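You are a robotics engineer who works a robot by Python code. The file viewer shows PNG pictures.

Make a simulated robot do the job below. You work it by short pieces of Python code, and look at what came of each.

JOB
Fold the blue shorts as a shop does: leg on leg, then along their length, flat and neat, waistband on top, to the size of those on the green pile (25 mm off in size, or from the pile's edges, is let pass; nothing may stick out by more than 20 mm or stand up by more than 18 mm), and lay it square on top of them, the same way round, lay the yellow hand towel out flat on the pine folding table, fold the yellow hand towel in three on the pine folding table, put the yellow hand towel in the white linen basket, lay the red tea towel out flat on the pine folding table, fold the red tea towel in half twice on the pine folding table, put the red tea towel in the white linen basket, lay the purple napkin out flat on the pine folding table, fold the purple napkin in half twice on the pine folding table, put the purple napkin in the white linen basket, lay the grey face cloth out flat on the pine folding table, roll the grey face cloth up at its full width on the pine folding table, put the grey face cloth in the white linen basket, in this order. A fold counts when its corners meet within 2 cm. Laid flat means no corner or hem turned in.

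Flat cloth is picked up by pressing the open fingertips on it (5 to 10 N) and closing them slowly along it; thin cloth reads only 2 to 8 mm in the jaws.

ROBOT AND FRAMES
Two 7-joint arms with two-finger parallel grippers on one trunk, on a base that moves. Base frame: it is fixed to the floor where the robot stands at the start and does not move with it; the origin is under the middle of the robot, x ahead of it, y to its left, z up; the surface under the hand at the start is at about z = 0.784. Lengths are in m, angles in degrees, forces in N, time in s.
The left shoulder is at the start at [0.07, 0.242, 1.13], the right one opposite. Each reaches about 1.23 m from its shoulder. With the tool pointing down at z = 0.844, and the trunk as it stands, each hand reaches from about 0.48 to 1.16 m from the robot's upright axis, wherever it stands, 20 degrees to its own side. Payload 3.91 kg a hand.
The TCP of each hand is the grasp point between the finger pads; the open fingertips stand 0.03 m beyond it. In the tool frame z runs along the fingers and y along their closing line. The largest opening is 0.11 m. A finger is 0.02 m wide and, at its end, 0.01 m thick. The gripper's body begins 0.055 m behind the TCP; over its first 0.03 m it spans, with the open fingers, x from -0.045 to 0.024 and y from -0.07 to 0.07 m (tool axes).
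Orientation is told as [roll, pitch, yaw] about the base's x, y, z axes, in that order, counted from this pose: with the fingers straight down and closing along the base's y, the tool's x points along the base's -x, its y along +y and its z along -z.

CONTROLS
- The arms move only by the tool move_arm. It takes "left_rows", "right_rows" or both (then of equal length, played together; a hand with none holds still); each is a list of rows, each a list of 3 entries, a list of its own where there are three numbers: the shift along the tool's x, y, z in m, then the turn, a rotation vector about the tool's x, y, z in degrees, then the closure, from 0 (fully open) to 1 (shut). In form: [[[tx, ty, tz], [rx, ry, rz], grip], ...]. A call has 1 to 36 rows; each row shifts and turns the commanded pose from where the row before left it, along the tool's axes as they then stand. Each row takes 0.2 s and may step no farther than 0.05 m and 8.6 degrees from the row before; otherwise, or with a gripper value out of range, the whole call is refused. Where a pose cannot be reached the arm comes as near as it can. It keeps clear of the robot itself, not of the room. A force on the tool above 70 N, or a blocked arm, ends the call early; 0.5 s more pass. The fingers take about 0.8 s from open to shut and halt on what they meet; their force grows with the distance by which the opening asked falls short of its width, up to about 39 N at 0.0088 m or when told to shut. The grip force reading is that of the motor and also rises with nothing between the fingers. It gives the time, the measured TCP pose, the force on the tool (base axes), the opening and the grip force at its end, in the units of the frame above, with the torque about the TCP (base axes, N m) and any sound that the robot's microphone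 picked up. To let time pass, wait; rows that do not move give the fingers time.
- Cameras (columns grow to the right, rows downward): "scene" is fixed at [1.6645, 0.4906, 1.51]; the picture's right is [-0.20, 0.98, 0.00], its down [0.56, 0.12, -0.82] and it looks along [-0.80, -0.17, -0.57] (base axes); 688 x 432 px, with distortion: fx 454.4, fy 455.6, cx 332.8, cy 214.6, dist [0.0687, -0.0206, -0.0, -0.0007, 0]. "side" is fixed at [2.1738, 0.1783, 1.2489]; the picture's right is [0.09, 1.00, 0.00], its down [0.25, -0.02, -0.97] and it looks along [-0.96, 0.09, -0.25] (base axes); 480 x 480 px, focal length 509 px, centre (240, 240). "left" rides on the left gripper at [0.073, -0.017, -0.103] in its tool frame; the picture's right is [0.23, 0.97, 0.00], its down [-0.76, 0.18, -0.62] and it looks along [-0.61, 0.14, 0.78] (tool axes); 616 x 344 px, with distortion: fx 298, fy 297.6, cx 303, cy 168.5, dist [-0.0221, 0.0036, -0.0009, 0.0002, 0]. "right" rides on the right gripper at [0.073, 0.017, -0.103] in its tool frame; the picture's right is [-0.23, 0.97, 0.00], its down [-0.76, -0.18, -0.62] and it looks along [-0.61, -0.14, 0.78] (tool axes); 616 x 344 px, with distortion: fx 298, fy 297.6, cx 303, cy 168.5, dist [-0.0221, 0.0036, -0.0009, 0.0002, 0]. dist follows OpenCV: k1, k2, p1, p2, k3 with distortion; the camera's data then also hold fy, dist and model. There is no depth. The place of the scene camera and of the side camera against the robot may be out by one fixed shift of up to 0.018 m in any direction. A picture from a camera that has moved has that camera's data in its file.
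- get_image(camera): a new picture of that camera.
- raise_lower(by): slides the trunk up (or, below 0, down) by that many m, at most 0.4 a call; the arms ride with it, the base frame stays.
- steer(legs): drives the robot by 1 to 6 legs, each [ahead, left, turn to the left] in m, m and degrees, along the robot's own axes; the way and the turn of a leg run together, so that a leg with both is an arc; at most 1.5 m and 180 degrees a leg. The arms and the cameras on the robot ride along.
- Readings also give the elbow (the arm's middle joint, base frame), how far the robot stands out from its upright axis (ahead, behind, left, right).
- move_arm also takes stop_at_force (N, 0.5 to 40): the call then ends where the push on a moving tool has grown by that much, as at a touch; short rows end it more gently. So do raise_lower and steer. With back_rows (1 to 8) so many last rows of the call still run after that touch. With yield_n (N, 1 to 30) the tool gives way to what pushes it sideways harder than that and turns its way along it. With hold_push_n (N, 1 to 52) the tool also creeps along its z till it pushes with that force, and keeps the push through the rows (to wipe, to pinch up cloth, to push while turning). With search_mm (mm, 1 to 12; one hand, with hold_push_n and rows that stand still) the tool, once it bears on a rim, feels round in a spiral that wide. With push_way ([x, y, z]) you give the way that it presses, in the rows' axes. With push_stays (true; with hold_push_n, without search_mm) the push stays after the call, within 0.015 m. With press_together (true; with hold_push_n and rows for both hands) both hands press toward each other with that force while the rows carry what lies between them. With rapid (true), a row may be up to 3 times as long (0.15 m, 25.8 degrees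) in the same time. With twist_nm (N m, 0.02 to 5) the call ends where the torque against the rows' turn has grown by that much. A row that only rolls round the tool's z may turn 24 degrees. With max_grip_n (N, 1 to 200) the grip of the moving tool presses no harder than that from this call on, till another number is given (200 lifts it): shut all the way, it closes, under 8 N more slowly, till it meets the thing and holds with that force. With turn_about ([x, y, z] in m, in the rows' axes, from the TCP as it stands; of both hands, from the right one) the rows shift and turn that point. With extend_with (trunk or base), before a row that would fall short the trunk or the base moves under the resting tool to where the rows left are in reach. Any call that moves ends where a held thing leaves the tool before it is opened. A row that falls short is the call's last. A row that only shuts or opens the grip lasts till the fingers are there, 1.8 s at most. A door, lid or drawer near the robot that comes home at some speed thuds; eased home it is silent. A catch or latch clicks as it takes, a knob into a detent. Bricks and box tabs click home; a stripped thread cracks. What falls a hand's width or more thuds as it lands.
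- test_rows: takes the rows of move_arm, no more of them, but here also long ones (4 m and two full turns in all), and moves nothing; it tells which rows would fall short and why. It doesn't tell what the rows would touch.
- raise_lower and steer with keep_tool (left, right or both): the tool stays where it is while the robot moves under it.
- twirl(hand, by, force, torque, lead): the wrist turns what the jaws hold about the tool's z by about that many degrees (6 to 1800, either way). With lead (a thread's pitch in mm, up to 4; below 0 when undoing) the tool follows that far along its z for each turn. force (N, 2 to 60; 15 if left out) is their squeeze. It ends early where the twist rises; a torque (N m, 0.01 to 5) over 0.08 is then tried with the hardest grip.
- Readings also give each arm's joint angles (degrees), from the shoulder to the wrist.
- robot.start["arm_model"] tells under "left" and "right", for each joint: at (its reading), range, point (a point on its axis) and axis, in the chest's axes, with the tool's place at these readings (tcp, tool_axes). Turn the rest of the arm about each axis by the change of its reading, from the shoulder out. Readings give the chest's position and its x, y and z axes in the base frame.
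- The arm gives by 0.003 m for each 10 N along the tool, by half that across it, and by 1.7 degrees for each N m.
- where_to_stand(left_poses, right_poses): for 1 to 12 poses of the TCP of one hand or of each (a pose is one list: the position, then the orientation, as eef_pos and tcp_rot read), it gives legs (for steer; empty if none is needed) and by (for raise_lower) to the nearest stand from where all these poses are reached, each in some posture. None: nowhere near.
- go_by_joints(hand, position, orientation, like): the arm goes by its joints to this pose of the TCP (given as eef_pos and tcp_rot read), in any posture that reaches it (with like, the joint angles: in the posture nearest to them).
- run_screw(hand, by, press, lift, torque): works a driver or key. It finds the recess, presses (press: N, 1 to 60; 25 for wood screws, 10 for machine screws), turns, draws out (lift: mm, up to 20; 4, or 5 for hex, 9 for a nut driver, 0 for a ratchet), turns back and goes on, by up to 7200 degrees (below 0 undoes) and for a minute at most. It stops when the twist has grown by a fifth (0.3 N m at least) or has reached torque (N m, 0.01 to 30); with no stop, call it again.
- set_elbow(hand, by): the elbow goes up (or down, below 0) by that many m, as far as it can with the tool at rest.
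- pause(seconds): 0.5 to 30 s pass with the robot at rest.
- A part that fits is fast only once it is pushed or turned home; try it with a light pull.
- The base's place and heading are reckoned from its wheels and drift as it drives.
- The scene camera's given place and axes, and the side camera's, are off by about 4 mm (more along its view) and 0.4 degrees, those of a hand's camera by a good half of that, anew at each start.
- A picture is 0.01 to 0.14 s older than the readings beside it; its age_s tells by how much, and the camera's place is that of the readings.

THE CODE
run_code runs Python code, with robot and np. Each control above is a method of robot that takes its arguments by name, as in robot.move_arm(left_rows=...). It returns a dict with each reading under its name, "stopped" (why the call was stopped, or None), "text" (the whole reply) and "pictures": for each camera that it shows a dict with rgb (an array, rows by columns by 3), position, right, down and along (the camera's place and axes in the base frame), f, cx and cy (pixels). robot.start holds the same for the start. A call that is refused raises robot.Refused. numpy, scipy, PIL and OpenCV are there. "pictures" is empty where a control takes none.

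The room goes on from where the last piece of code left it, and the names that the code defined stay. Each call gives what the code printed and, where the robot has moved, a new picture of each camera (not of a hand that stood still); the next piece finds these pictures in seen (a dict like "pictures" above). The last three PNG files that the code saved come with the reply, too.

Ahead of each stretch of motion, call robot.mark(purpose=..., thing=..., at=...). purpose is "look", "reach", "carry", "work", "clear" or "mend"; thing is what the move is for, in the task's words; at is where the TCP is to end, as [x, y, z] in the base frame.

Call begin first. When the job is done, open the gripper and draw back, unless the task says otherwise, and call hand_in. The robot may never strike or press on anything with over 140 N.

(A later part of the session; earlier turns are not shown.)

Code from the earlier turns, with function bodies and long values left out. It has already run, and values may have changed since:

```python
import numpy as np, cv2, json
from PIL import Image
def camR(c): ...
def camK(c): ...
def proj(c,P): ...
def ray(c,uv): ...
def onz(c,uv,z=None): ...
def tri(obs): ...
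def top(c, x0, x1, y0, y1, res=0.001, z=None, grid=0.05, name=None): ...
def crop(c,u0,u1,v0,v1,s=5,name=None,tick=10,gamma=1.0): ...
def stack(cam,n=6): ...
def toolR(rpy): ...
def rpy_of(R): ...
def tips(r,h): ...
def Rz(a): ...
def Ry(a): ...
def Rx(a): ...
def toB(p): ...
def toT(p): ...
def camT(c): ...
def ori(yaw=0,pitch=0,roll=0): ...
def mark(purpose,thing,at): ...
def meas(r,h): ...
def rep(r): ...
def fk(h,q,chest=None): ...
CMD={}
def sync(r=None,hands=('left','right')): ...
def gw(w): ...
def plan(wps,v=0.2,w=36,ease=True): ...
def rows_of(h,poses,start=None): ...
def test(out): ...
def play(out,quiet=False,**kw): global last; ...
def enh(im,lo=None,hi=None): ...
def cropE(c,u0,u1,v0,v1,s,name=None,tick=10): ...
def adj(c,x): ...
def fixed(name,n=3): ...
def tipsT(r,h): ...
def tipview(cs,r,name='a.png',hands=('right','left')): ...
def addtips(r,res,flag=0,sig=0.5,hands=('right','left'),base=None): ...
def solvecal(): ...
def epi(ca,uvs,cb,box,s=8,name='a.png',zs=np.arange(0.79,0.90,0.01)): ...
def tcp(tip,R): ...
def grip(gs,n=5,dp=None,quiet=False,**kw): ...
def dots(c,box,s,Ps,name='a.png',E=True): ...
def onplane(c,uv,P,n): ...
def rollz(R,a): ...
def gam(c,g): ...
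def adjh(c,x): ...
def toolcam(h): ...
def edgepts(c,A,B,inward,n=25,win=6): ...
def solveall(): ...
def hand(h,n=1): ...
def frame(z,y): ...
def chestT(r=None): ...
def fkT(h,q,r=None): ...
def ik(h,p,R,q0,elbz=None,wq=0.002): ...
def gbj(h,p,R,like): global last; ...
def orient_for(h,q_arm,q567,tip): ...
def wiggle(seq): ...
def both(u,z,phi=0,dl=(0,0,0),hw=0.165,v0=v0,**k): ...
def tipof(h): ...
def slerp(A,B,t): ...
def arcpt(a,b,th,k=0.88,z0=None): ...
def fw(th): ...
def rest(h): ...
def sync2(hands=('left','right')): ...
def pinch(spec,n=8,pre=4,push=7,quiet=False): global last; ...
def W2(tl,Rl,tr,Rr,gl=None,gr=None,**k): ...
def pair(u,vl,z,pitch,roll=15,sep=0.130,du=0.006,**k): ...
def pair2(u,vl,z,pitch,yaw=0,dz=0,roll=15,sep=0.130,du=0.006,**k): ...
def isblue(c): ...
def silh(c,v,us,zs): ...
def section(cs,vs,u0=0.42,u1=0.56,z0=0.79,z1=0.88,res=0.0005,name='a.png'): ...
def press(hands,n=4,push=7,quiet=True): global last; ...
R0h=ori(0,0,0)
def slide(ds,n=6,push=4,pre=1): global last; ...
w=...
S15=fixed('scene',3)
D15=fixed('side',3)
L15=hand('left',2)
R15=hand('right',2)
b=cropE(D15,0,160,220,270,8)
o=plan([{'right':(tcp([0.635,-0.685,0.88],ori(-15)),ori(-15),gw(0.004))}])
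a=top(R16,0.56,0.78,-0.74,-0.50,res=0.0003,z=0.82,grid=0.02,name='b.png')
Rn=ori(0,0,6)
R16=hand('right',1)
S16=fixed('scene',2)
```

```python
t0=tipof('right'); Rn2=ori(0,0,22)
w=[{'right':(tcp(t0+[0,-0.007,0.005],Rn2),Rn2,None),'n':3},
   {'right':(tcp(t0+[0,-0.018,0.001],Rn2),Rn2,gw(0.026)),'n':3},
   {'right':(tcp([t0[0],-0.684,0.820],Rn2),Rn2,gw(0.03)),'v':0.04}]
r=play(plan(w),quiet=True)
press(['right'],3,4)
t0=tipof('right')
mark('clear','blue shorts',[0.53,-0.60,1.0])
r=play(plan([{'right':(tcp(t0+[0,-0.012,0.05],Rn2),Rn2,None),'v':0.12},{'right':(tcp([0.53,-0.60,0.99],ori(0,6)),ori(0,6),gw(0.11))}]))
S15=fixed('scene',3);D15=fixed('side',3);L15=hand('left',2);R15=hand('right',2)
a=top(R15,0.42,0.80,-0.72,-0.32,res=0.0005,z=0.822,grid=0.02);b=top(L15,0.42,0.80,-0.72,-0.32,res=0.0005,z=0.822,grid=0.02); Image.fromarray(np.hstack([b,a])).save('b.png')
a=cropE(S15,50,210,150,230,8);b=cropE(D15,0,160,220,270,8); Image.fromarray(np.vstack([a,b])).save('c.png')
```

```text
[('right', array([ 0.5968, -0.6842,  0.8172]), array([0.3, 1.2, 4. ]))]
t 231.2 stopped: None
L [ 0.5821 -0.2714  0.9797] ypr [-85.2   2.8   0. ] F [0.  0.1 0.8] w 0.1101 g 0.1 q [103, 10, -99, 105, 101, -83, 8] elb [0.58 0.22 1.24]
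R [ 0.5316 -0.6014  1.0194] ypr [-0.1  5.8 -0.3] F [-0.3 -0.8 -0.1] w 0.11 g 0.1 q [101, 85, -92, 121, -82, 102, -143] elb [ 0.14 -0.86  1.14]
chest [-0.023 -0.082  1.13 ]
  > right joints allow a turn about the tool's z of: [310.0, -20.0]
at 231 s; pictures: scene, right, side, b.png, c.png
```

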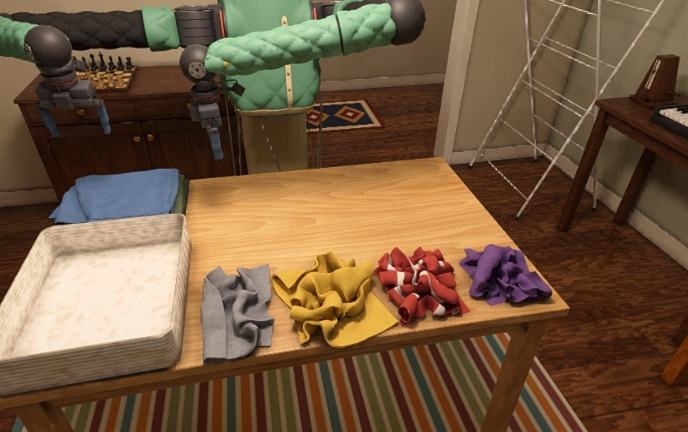

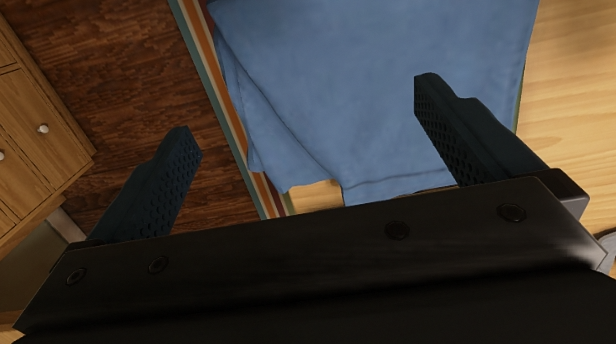

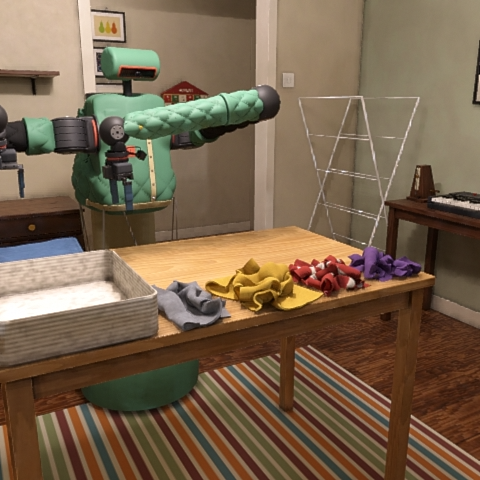

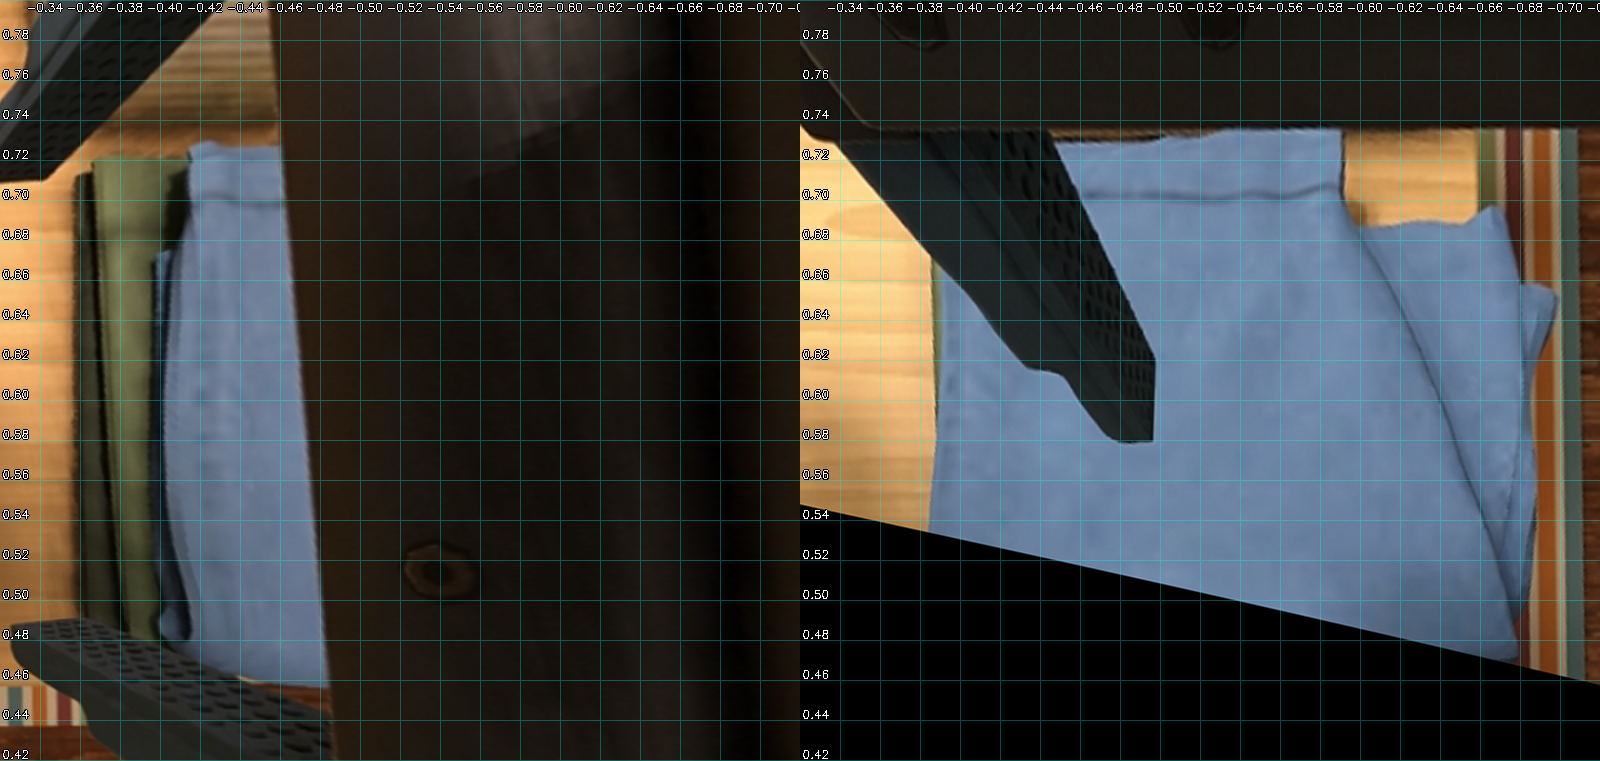

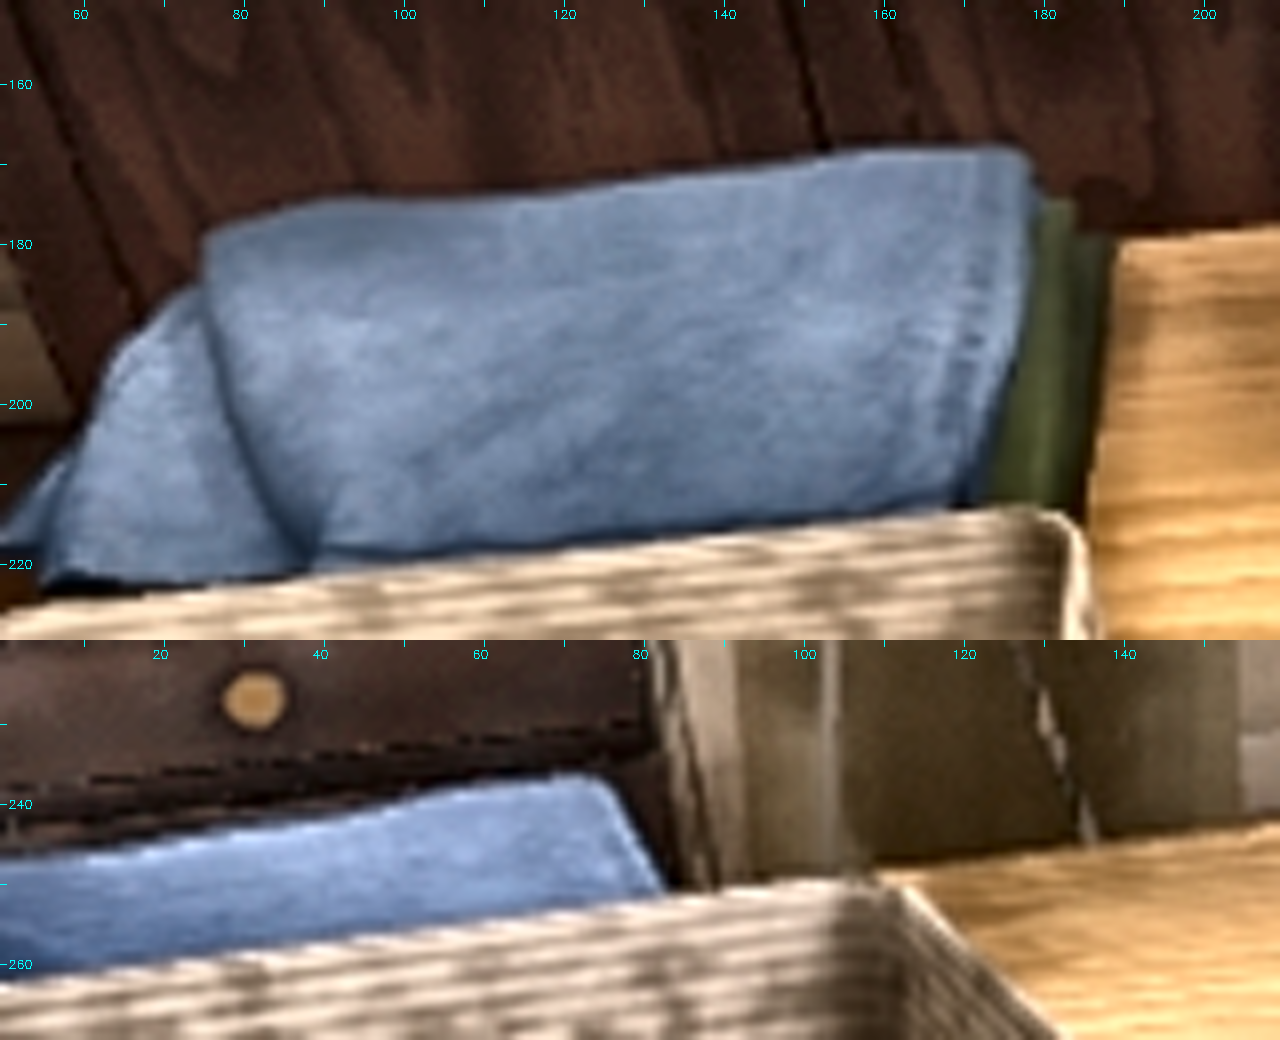

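```python
sync2()
Rn=ori(0,0,-15)
mark('mend','blue shorts',[0.615,-0.40,0.856])
r=play(plan([{'left':(tcp([0.612,-0.395,0.875],Rn),Rn,gw(0.042))},{'left':(tcp([0.615,-0.408,0.831],Rn),Rn,None),'v':0.07}]),quiet=True)
r=pinch({'left':([0,-0.001,0],ori(0,0,-22))},n=7,pre=4,push=4)
R16=hand('right',1); top(R16,0.42,0.80,-0.72,-0.32,res=0.0005,z=0.822,grid=0.02,name='a.png')
S16=fixed('scene',2); cropE(S16,40,200,150,230,8,'b.png')
```

```text
t 238.1 stopped: None
L [ 0.6166 -0.401   0.8505] ypr [ -0.2  -0.1 -22.1] F [-0.7  0.1  3.9] w 0.0055 g 5.3 q [92, 3, -104, 95, 91, -53, 91] elb [0.6  0.16 1.14]
R [ 0.5317 -0.6013  1.0189] ypr [-0.   5.9 -0.1] F [ 0.3 -0.1  0.1] w 0.11 g 0.2 q [101, 85, -92, 121, -82, 102, -144] elb [ 0.14 -0.86  1.14]
chest [-0.023 -0.084  1.133]
  > left joints allow a turn about the tool's z of: [260.0, -80.0]
left tip [ 0.6166 -0.4122  0.8227]
at 238 s; pictures: scene, left, side, a.png, b.png
```

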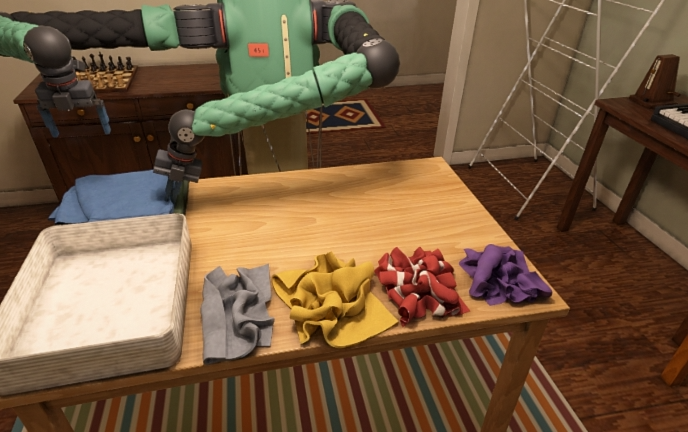

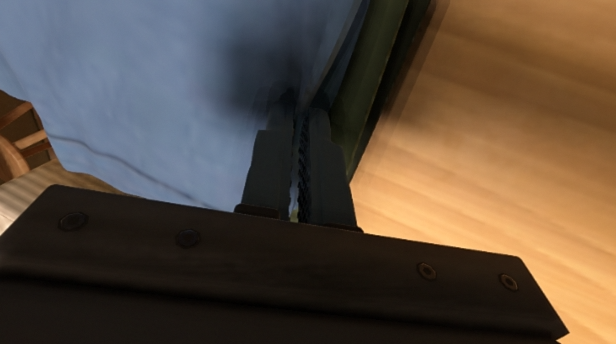

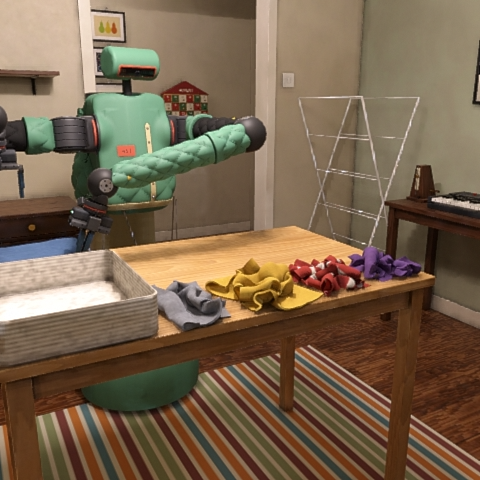

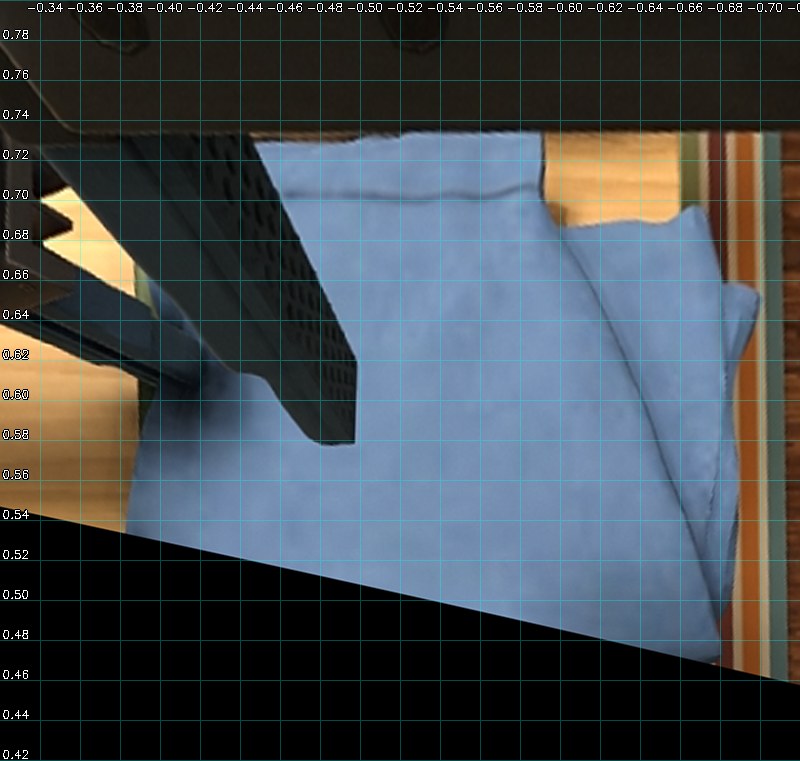

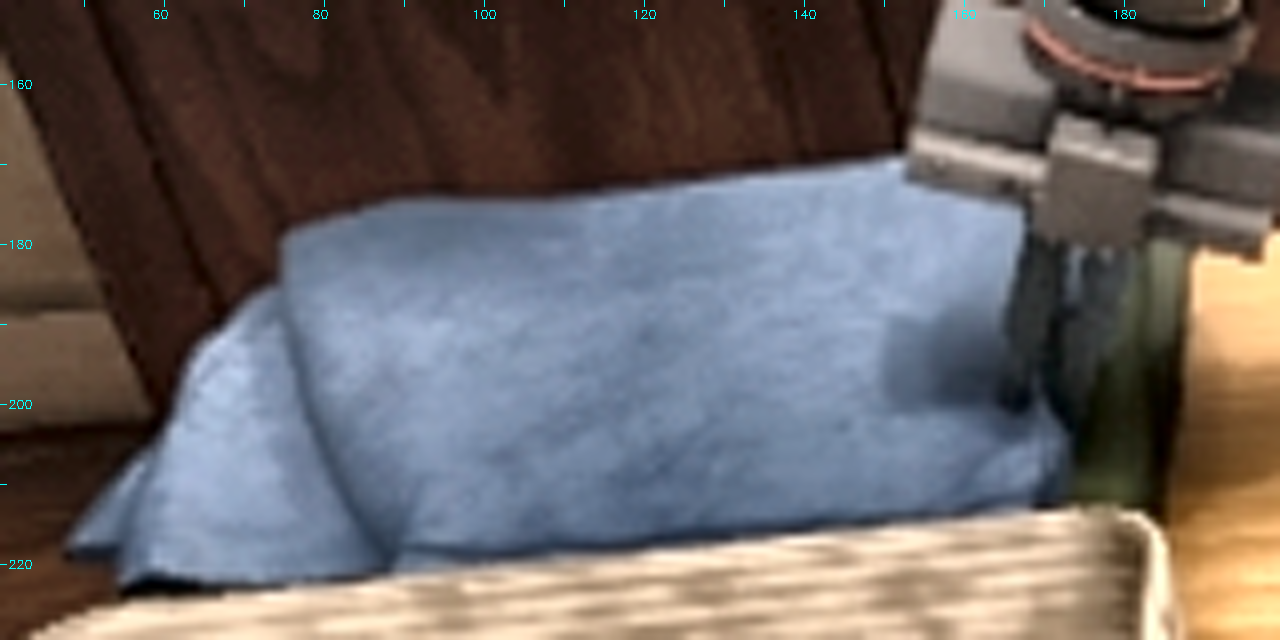

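```python
t0=tipof('left'); Rn=CMD['left'][1]
r=play(plan([{'left':(tcp(t0+[0,0.002,0.005],Rn),Rn,None),'n':1},{'left':(tcp(t0+[0,0.019,0.006],Rn),Rn,None),'n':4}]))
R16=hand('right',1); top(R16,0.42,0.80,-0.72,-0.32,res=0.0005,z=0.822,grid=0.02,name='a.png')
S16=fixed('scene',2); cropE(S16,40,200,150,230,8,'b.png')
```

```text
t 239.5 stopped: None
L [ 0.6155 -0.3819  0.8545] ypr [ -0.2   0.  -22.2] F [ 0.6 -1.5  1. ] w 0.0051 g 4.3 q [92, 5, -104, 97, 91, -54, 91] elb [0.6  0.18 1.15]
R [ 0.5317 -0.6014  1.019 ] ypr [-0.   5.9 -0.1] F [ 0.1  0.1 -0.5] w 0.11 g 0.0 q [101, 85, -92, 121, -82, 102, -143] elb [ 0.14 -0.86  1.14]
chest [-0.023 -0.084  1.133]
  > left joints allow a turn about the tool's z of: [260.0, -80.0]
at 240 s; pictures: scene, left, side, a.png, b.png
```

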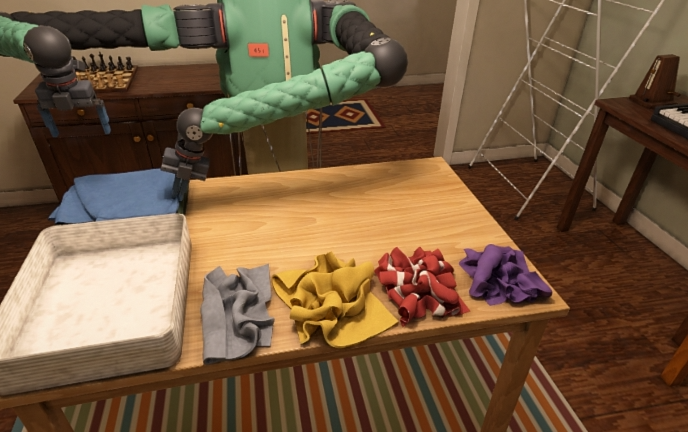

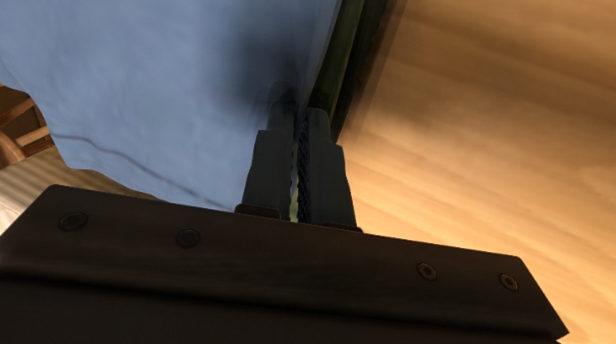

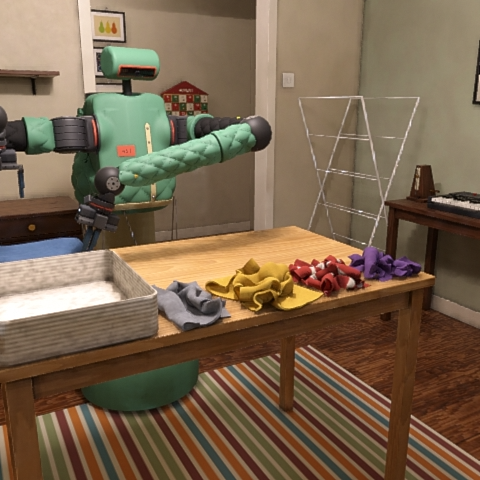

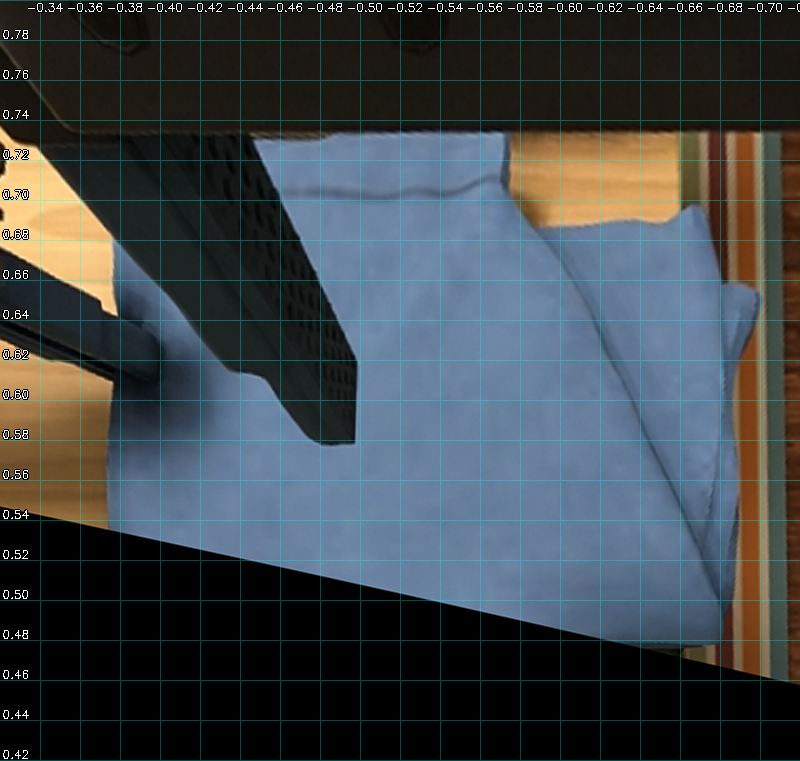

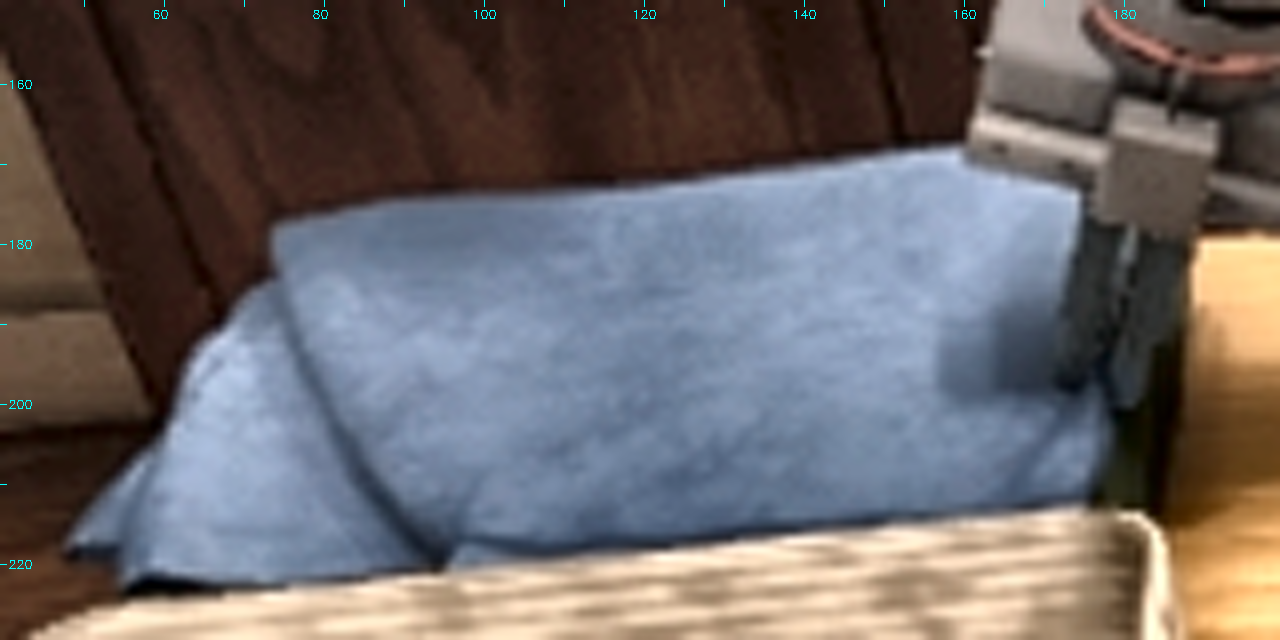

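```python
t0=tipof('left'); Rn=CMD['left'][1]
mark('clear','blue shorts',[0.58,-0.29,1.0])
w=[{'left':(tcp(t0+[0,0.007,0.001],Rn),Rn,gw(0.022)),'n':3},{'left':(tcp(t0+[0,0.016,0.05],Rn),Rn,None),'v':0.1},{'left':(tcp([0.60,-0.29,0.98],ori(-80,6)),ori(-80,6),gw(0.11))}]
r=play(plan(w))
S15=fixed('scene',3);D15=fixed('side',3);L15=hand('left',2);R15=hand('right',2)
a=top(R15,0.42,0.80,-0.72,-0.32,res=0.0005,z=0.825,grid=0.02);b=top(L15,0.42,0.80,-0.72,-0.32,res=0.0005,z=0.825,grid=0.02); Image.fromarray(np.hstack([b,a])).save('b.png')
a=cropE(S15,40,200,150,230,8);b=cropE(D15,0,160,220,270,8); Image.fromarray(np.vstack([a,b])).save('c.png')
section([S15,D15,L15],[-0.40,-0.43,-0.50,-0.58,-0.64],u0=0.43,u1=0.66)
```

```text
t 243.9 stopped: None
L [ 0.6008 -0.2944  1.008 ] ypr [-79.9   6.2  -0.2] F [-0.3  0.2 -1.1] w 0.1096 g 0.0 q [103, 6, -97, 99, 104, -88, 11] elb [0.58 0.19 1.25]
R [ 0.5318 -0.6013  1.0189] ypr [-0.   5.9 -0.1] F [-0.3 -0.3 -0.2] w 0.11 g 0.0 q [101, 85, -92, 121, -82, 102, -144] elb [ 0.14 -0.86  1.14]
chest [-0.023 -0.084  1.133]
  > left joints allow a turn about the tool's z of: [180.0, -190.0]
at 244 s; pictures: scene, left, side, b.png, c.png, a.png
```

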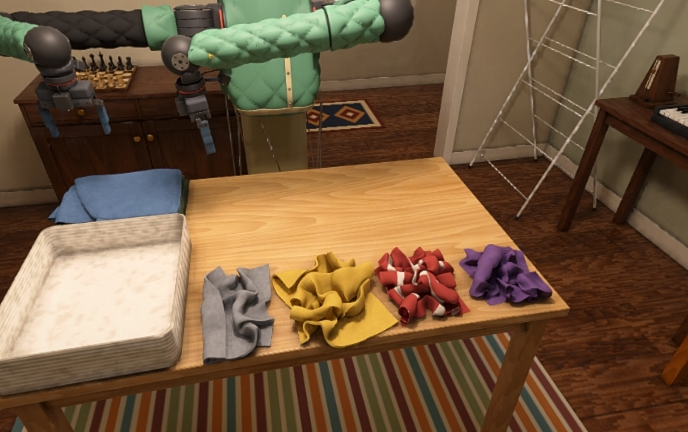

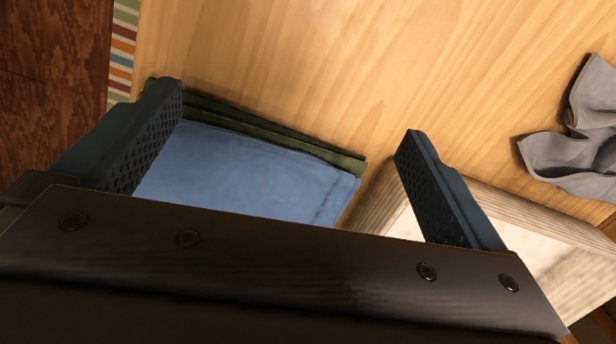

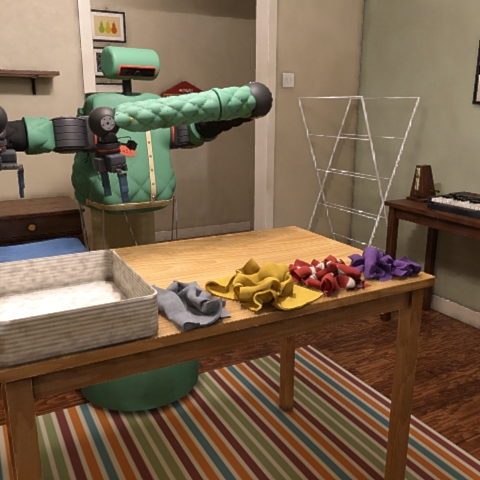

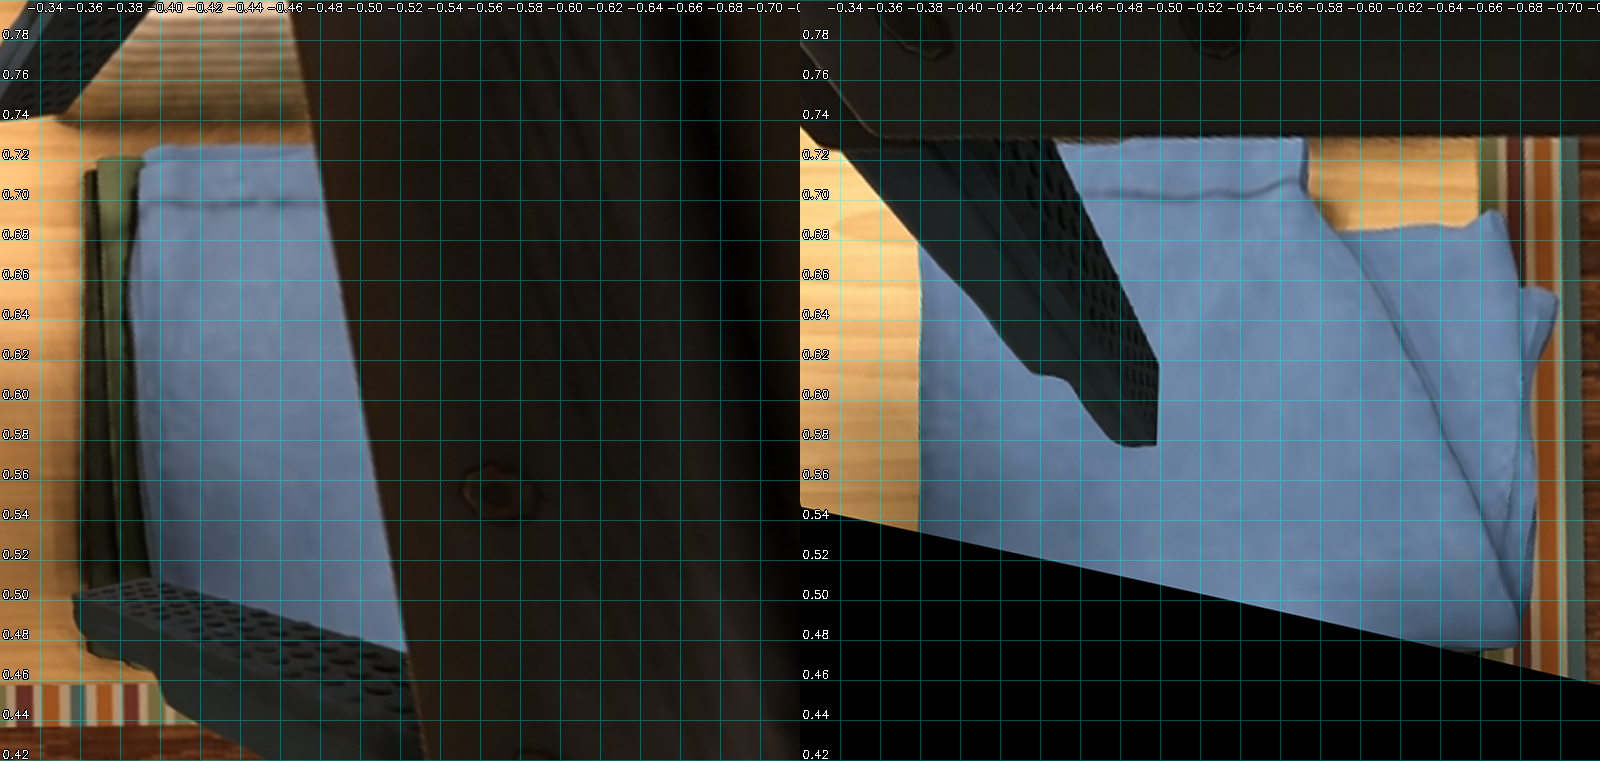

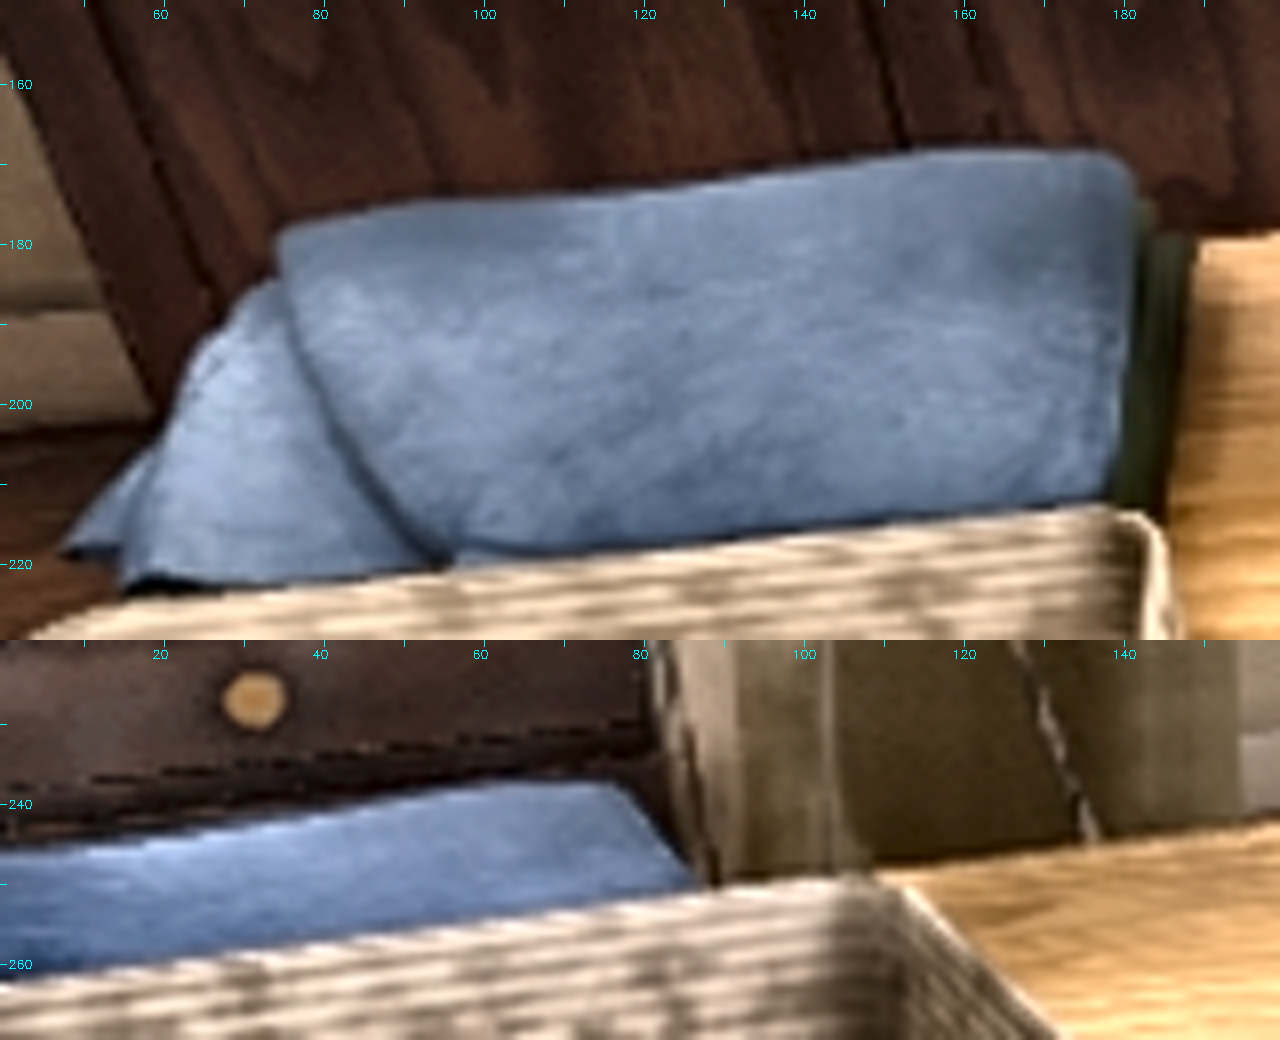

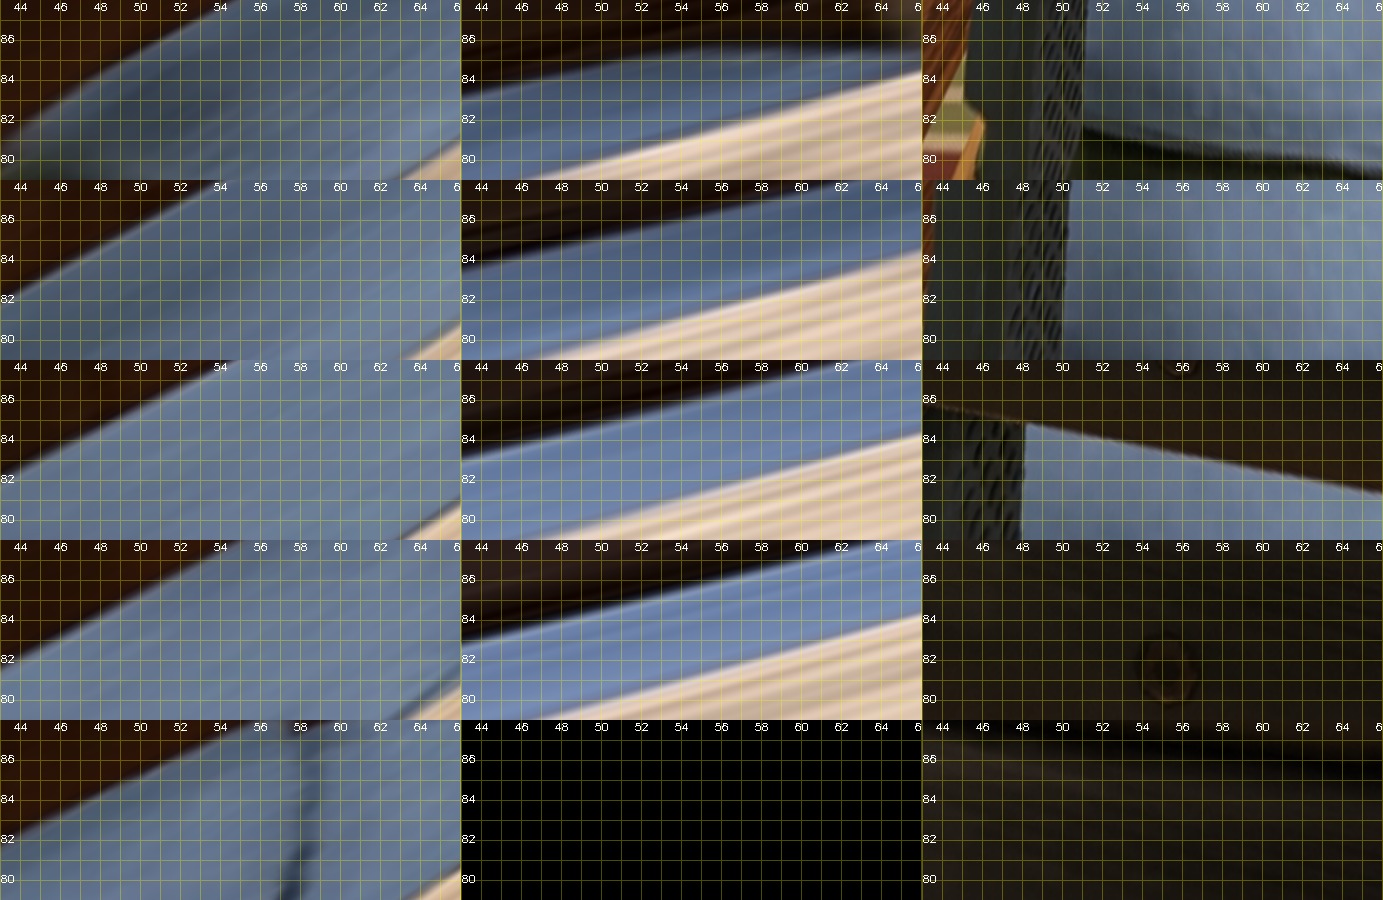

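```python
sync2()
print('hem corner',tri([(S15,(47.8,218.5)),(R15,proj(R15,[0.653,-0.699,0.825]))]))
mark('work','blue shorts',[0.476,-0.61,0.862])
w=[W2([0.476,-0.437,0.875],R0h,[0.483,-0.612,0.875],R0h,gw(0.034),gw(0.05)),W2([0.476,-0.437,0.835],R0h,[0.483,-0.612,0.835],R0h,v=0.07)]
r=play(plan(w),quiet=True)
press(['left','right'],5,9)
tl=tipof('left');tr=tipof('right')
w=[W2(tl+[0,0,0.028],R0h,tr+[0,-0.005,0.03],R0h,v=0.1),W2([0.477,-0.505,0.86],R0h,[0.56,-0.70,0.90],ori(-10),None,gw(0.02)),W2([0.477,-0.508,0.835],R0h,[0.63,-0.725,0.88],ori(-15),None,gw(0.004),v=0.12)]
r=play(plan(w),quiet=True)
press(['left'],5,9)
tl=tipof('left')
r=play(plan([{'left':(tcp(tl+[0,0,0.04],R0h),None,None),'v':0.12},{'left':(tcp([0.54,-0.33,0.98],ori(-60,4)),ori(-60,4),gw(0.11))}]))
S15=fixed('scene',3);D15=fixed('side',3);L15=hand('left',2);R15=hand('right',2)
a=top(R15,0.56,0.78,-0.76,-0.56,res=0.0003,z=0.815,grid=0.02);b=top(L15,0.42,0.786,-0.72,-0.32,res=0.0005,z=0.825,grid=0.02); Image.fromarray(np.hstack([b[:730],a[:730]])).save('b.png')
section([S15,D15,L15],[-0.40,-0.43,-0.47,-0.50,-0.55,-0.60],u0=0.43,u1=0.58)
```

```text
hem corner (array([ 0.6533456 , -0.69832154,  0.8235991 ]), [[-0.5, -0.1], [0.8, -0.5]])
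  ! off right [-0.0006 -0.0022  0.0018] 0.5
[('left', array([ 0.477 , -0.4374,  0.8277]), array([-0.1, -2.2,  3.2])), ('right', array([ 0.4817, -0.6122,  0.8262]), array([-0.4,  0.5,  6.5]))]
  ! off right [-0.0002 -0.0005 -0.0054] 0.4
[('left', array([ 0.4767, -0.5089,  0.8271]), array([-1.3, -1.7,  7.5]))]
t 256.1 stopped: None
L [ 0.539  -0.3309  1.0048] ypr [-59.9   3.6   0.1] F [-0.4  0.1 -0.3] w 0.1102 g 0.1 q [104, 3, -97, 103, 105, -84, 37] elb [0.58 0.16 1.26]
R [ 0.6296 -0.7257  0.9042] ypr [-15.1   0.3   0.3] F [ 0.7  0.1 -0.3] w 0.0041 g 0.1 q [88, 83, -92, 102, -91, 86, -146] elb [ 0.16 -0.86  1.13]
chest [-0.023 -0.083  1.137]
  > left joints allow a turn about the tool's z of: [210.0, -160.0]
  ! off left [-0.0021  0.0009 -0.0051] 0.4
at 256 s; pictures: scene, right, left, side, b.png, a.png
```

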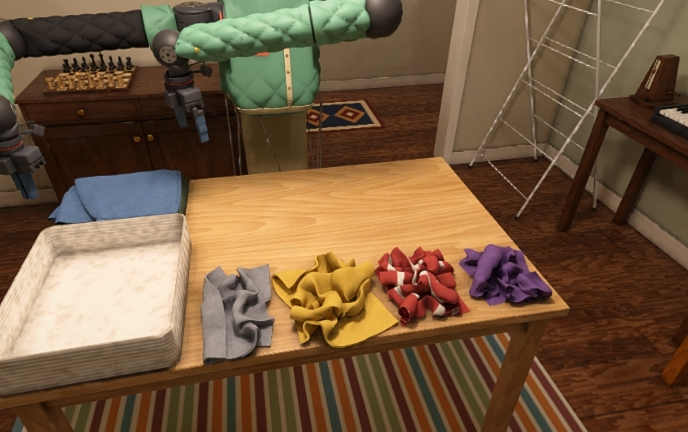

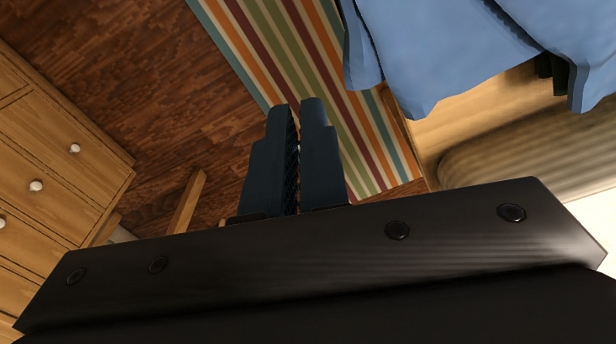

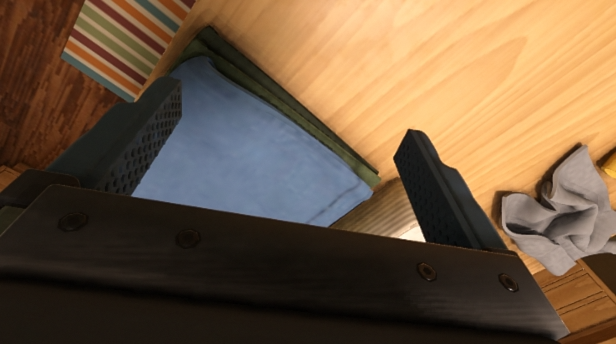

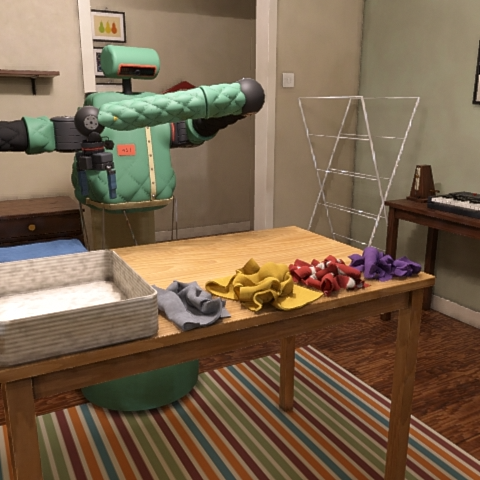

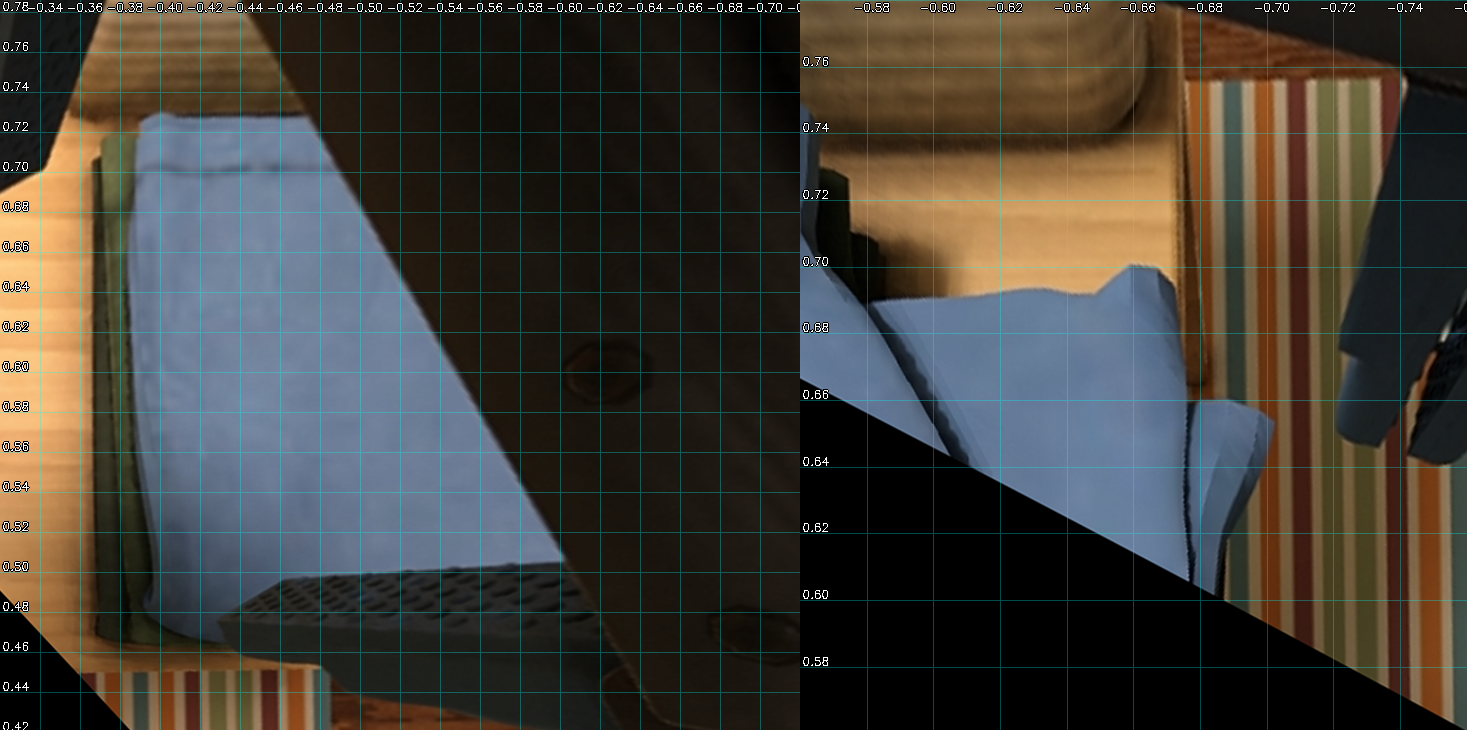

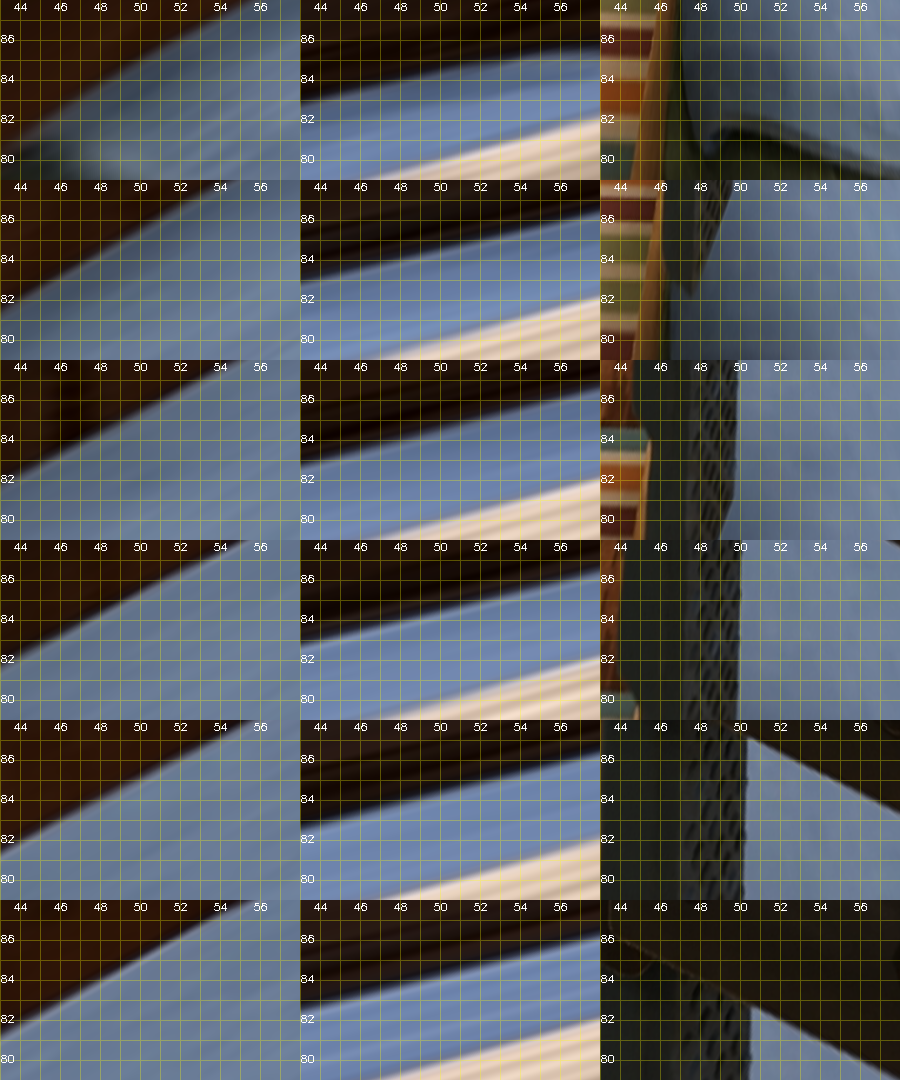

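```python
sync2()
Rn=ori(-10)
mark('work','blue shorts',[0.648,-0.694,0.846])
w=[{'right':(tcp([0.646,-0.724,0.8155],Rn),Rn,None),'v':0.1},{'right':(tcp([0.648,-0.693,0.8155],Rn),Rn,None),'v':0.035}]
r=play(plan(w))
mark('clear','blue shorts',[0.60,-0.66,0.98])
w=[{'right':(tcp([0.646,-0.712,0.822],Rn),Rn,None),'v':0.06},{'right':(tcp([0.63,-0.71,0.89],Rn),Rn,gw(0.03))},{'right':(tcp([0.57,-0.64,0.97],ori(0,4)),ori(0,4),gw(0.11))}]
r=play(plan(w))
S15=fixed('scene',3);R15=hand('right',2)
a=top(R15,0.50,0.80,-0.74,-0.34,res=0.0004,z=0.822,grid=0.02,name='b.png')
a=cropE(S15,40,200,150,230,8,'c.png')
```

```text
t 258.3 stopped: None
L [ 0.5393 -0.3306  1.0074] ypr [-60.    3.8   0.1] F [-0.7  0.1 -0.1] w 0.1102 g 0.1 q [104, 3, -97, 103, 105, -84, 37] elb [0.58 0.16 1.26]
R [ 0.6494 -0.6939  0.8472] ypr [-9.9 -0.5  0.1] F [-0.1  0.7  0.1] w 0.0041 g 0.1 q [83, 80, -93, 102, -94, 81, -147] elb [ 0.19 -0.85  1.12]
chest [-0.023 -0.083  1.137]
  > right joints allow a turn about the tool's z of: [320.0, -20.0]
t 260.5 stopped: None
L [ 0.5395 -0.3307  1.0073] ypr [-60.    3.8   0.1] F [-0.3  0.2 -0.8] w 0.1102 g 0.1 q [104, 3, -97, 102, 105, -84, 37] elb [0.58 0.16 1.26]
R [ 0.5712 -0.6416  1.0004] ypr [ 0.1  3.8 -0.1] F [-0.5 -0.1 -0.7] w 0.1099 g 0.1 q [89, 84, -83, 115, -86, 99, -149] elb [ 0.14 -0.86  1.14]
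chest [-0.023 -0.083  1.137]
  > right joints allow a turn about the tool's z of: [320.0, -20.0]
at 260 s; pictures: scene, right, side, b.png, c.png
```

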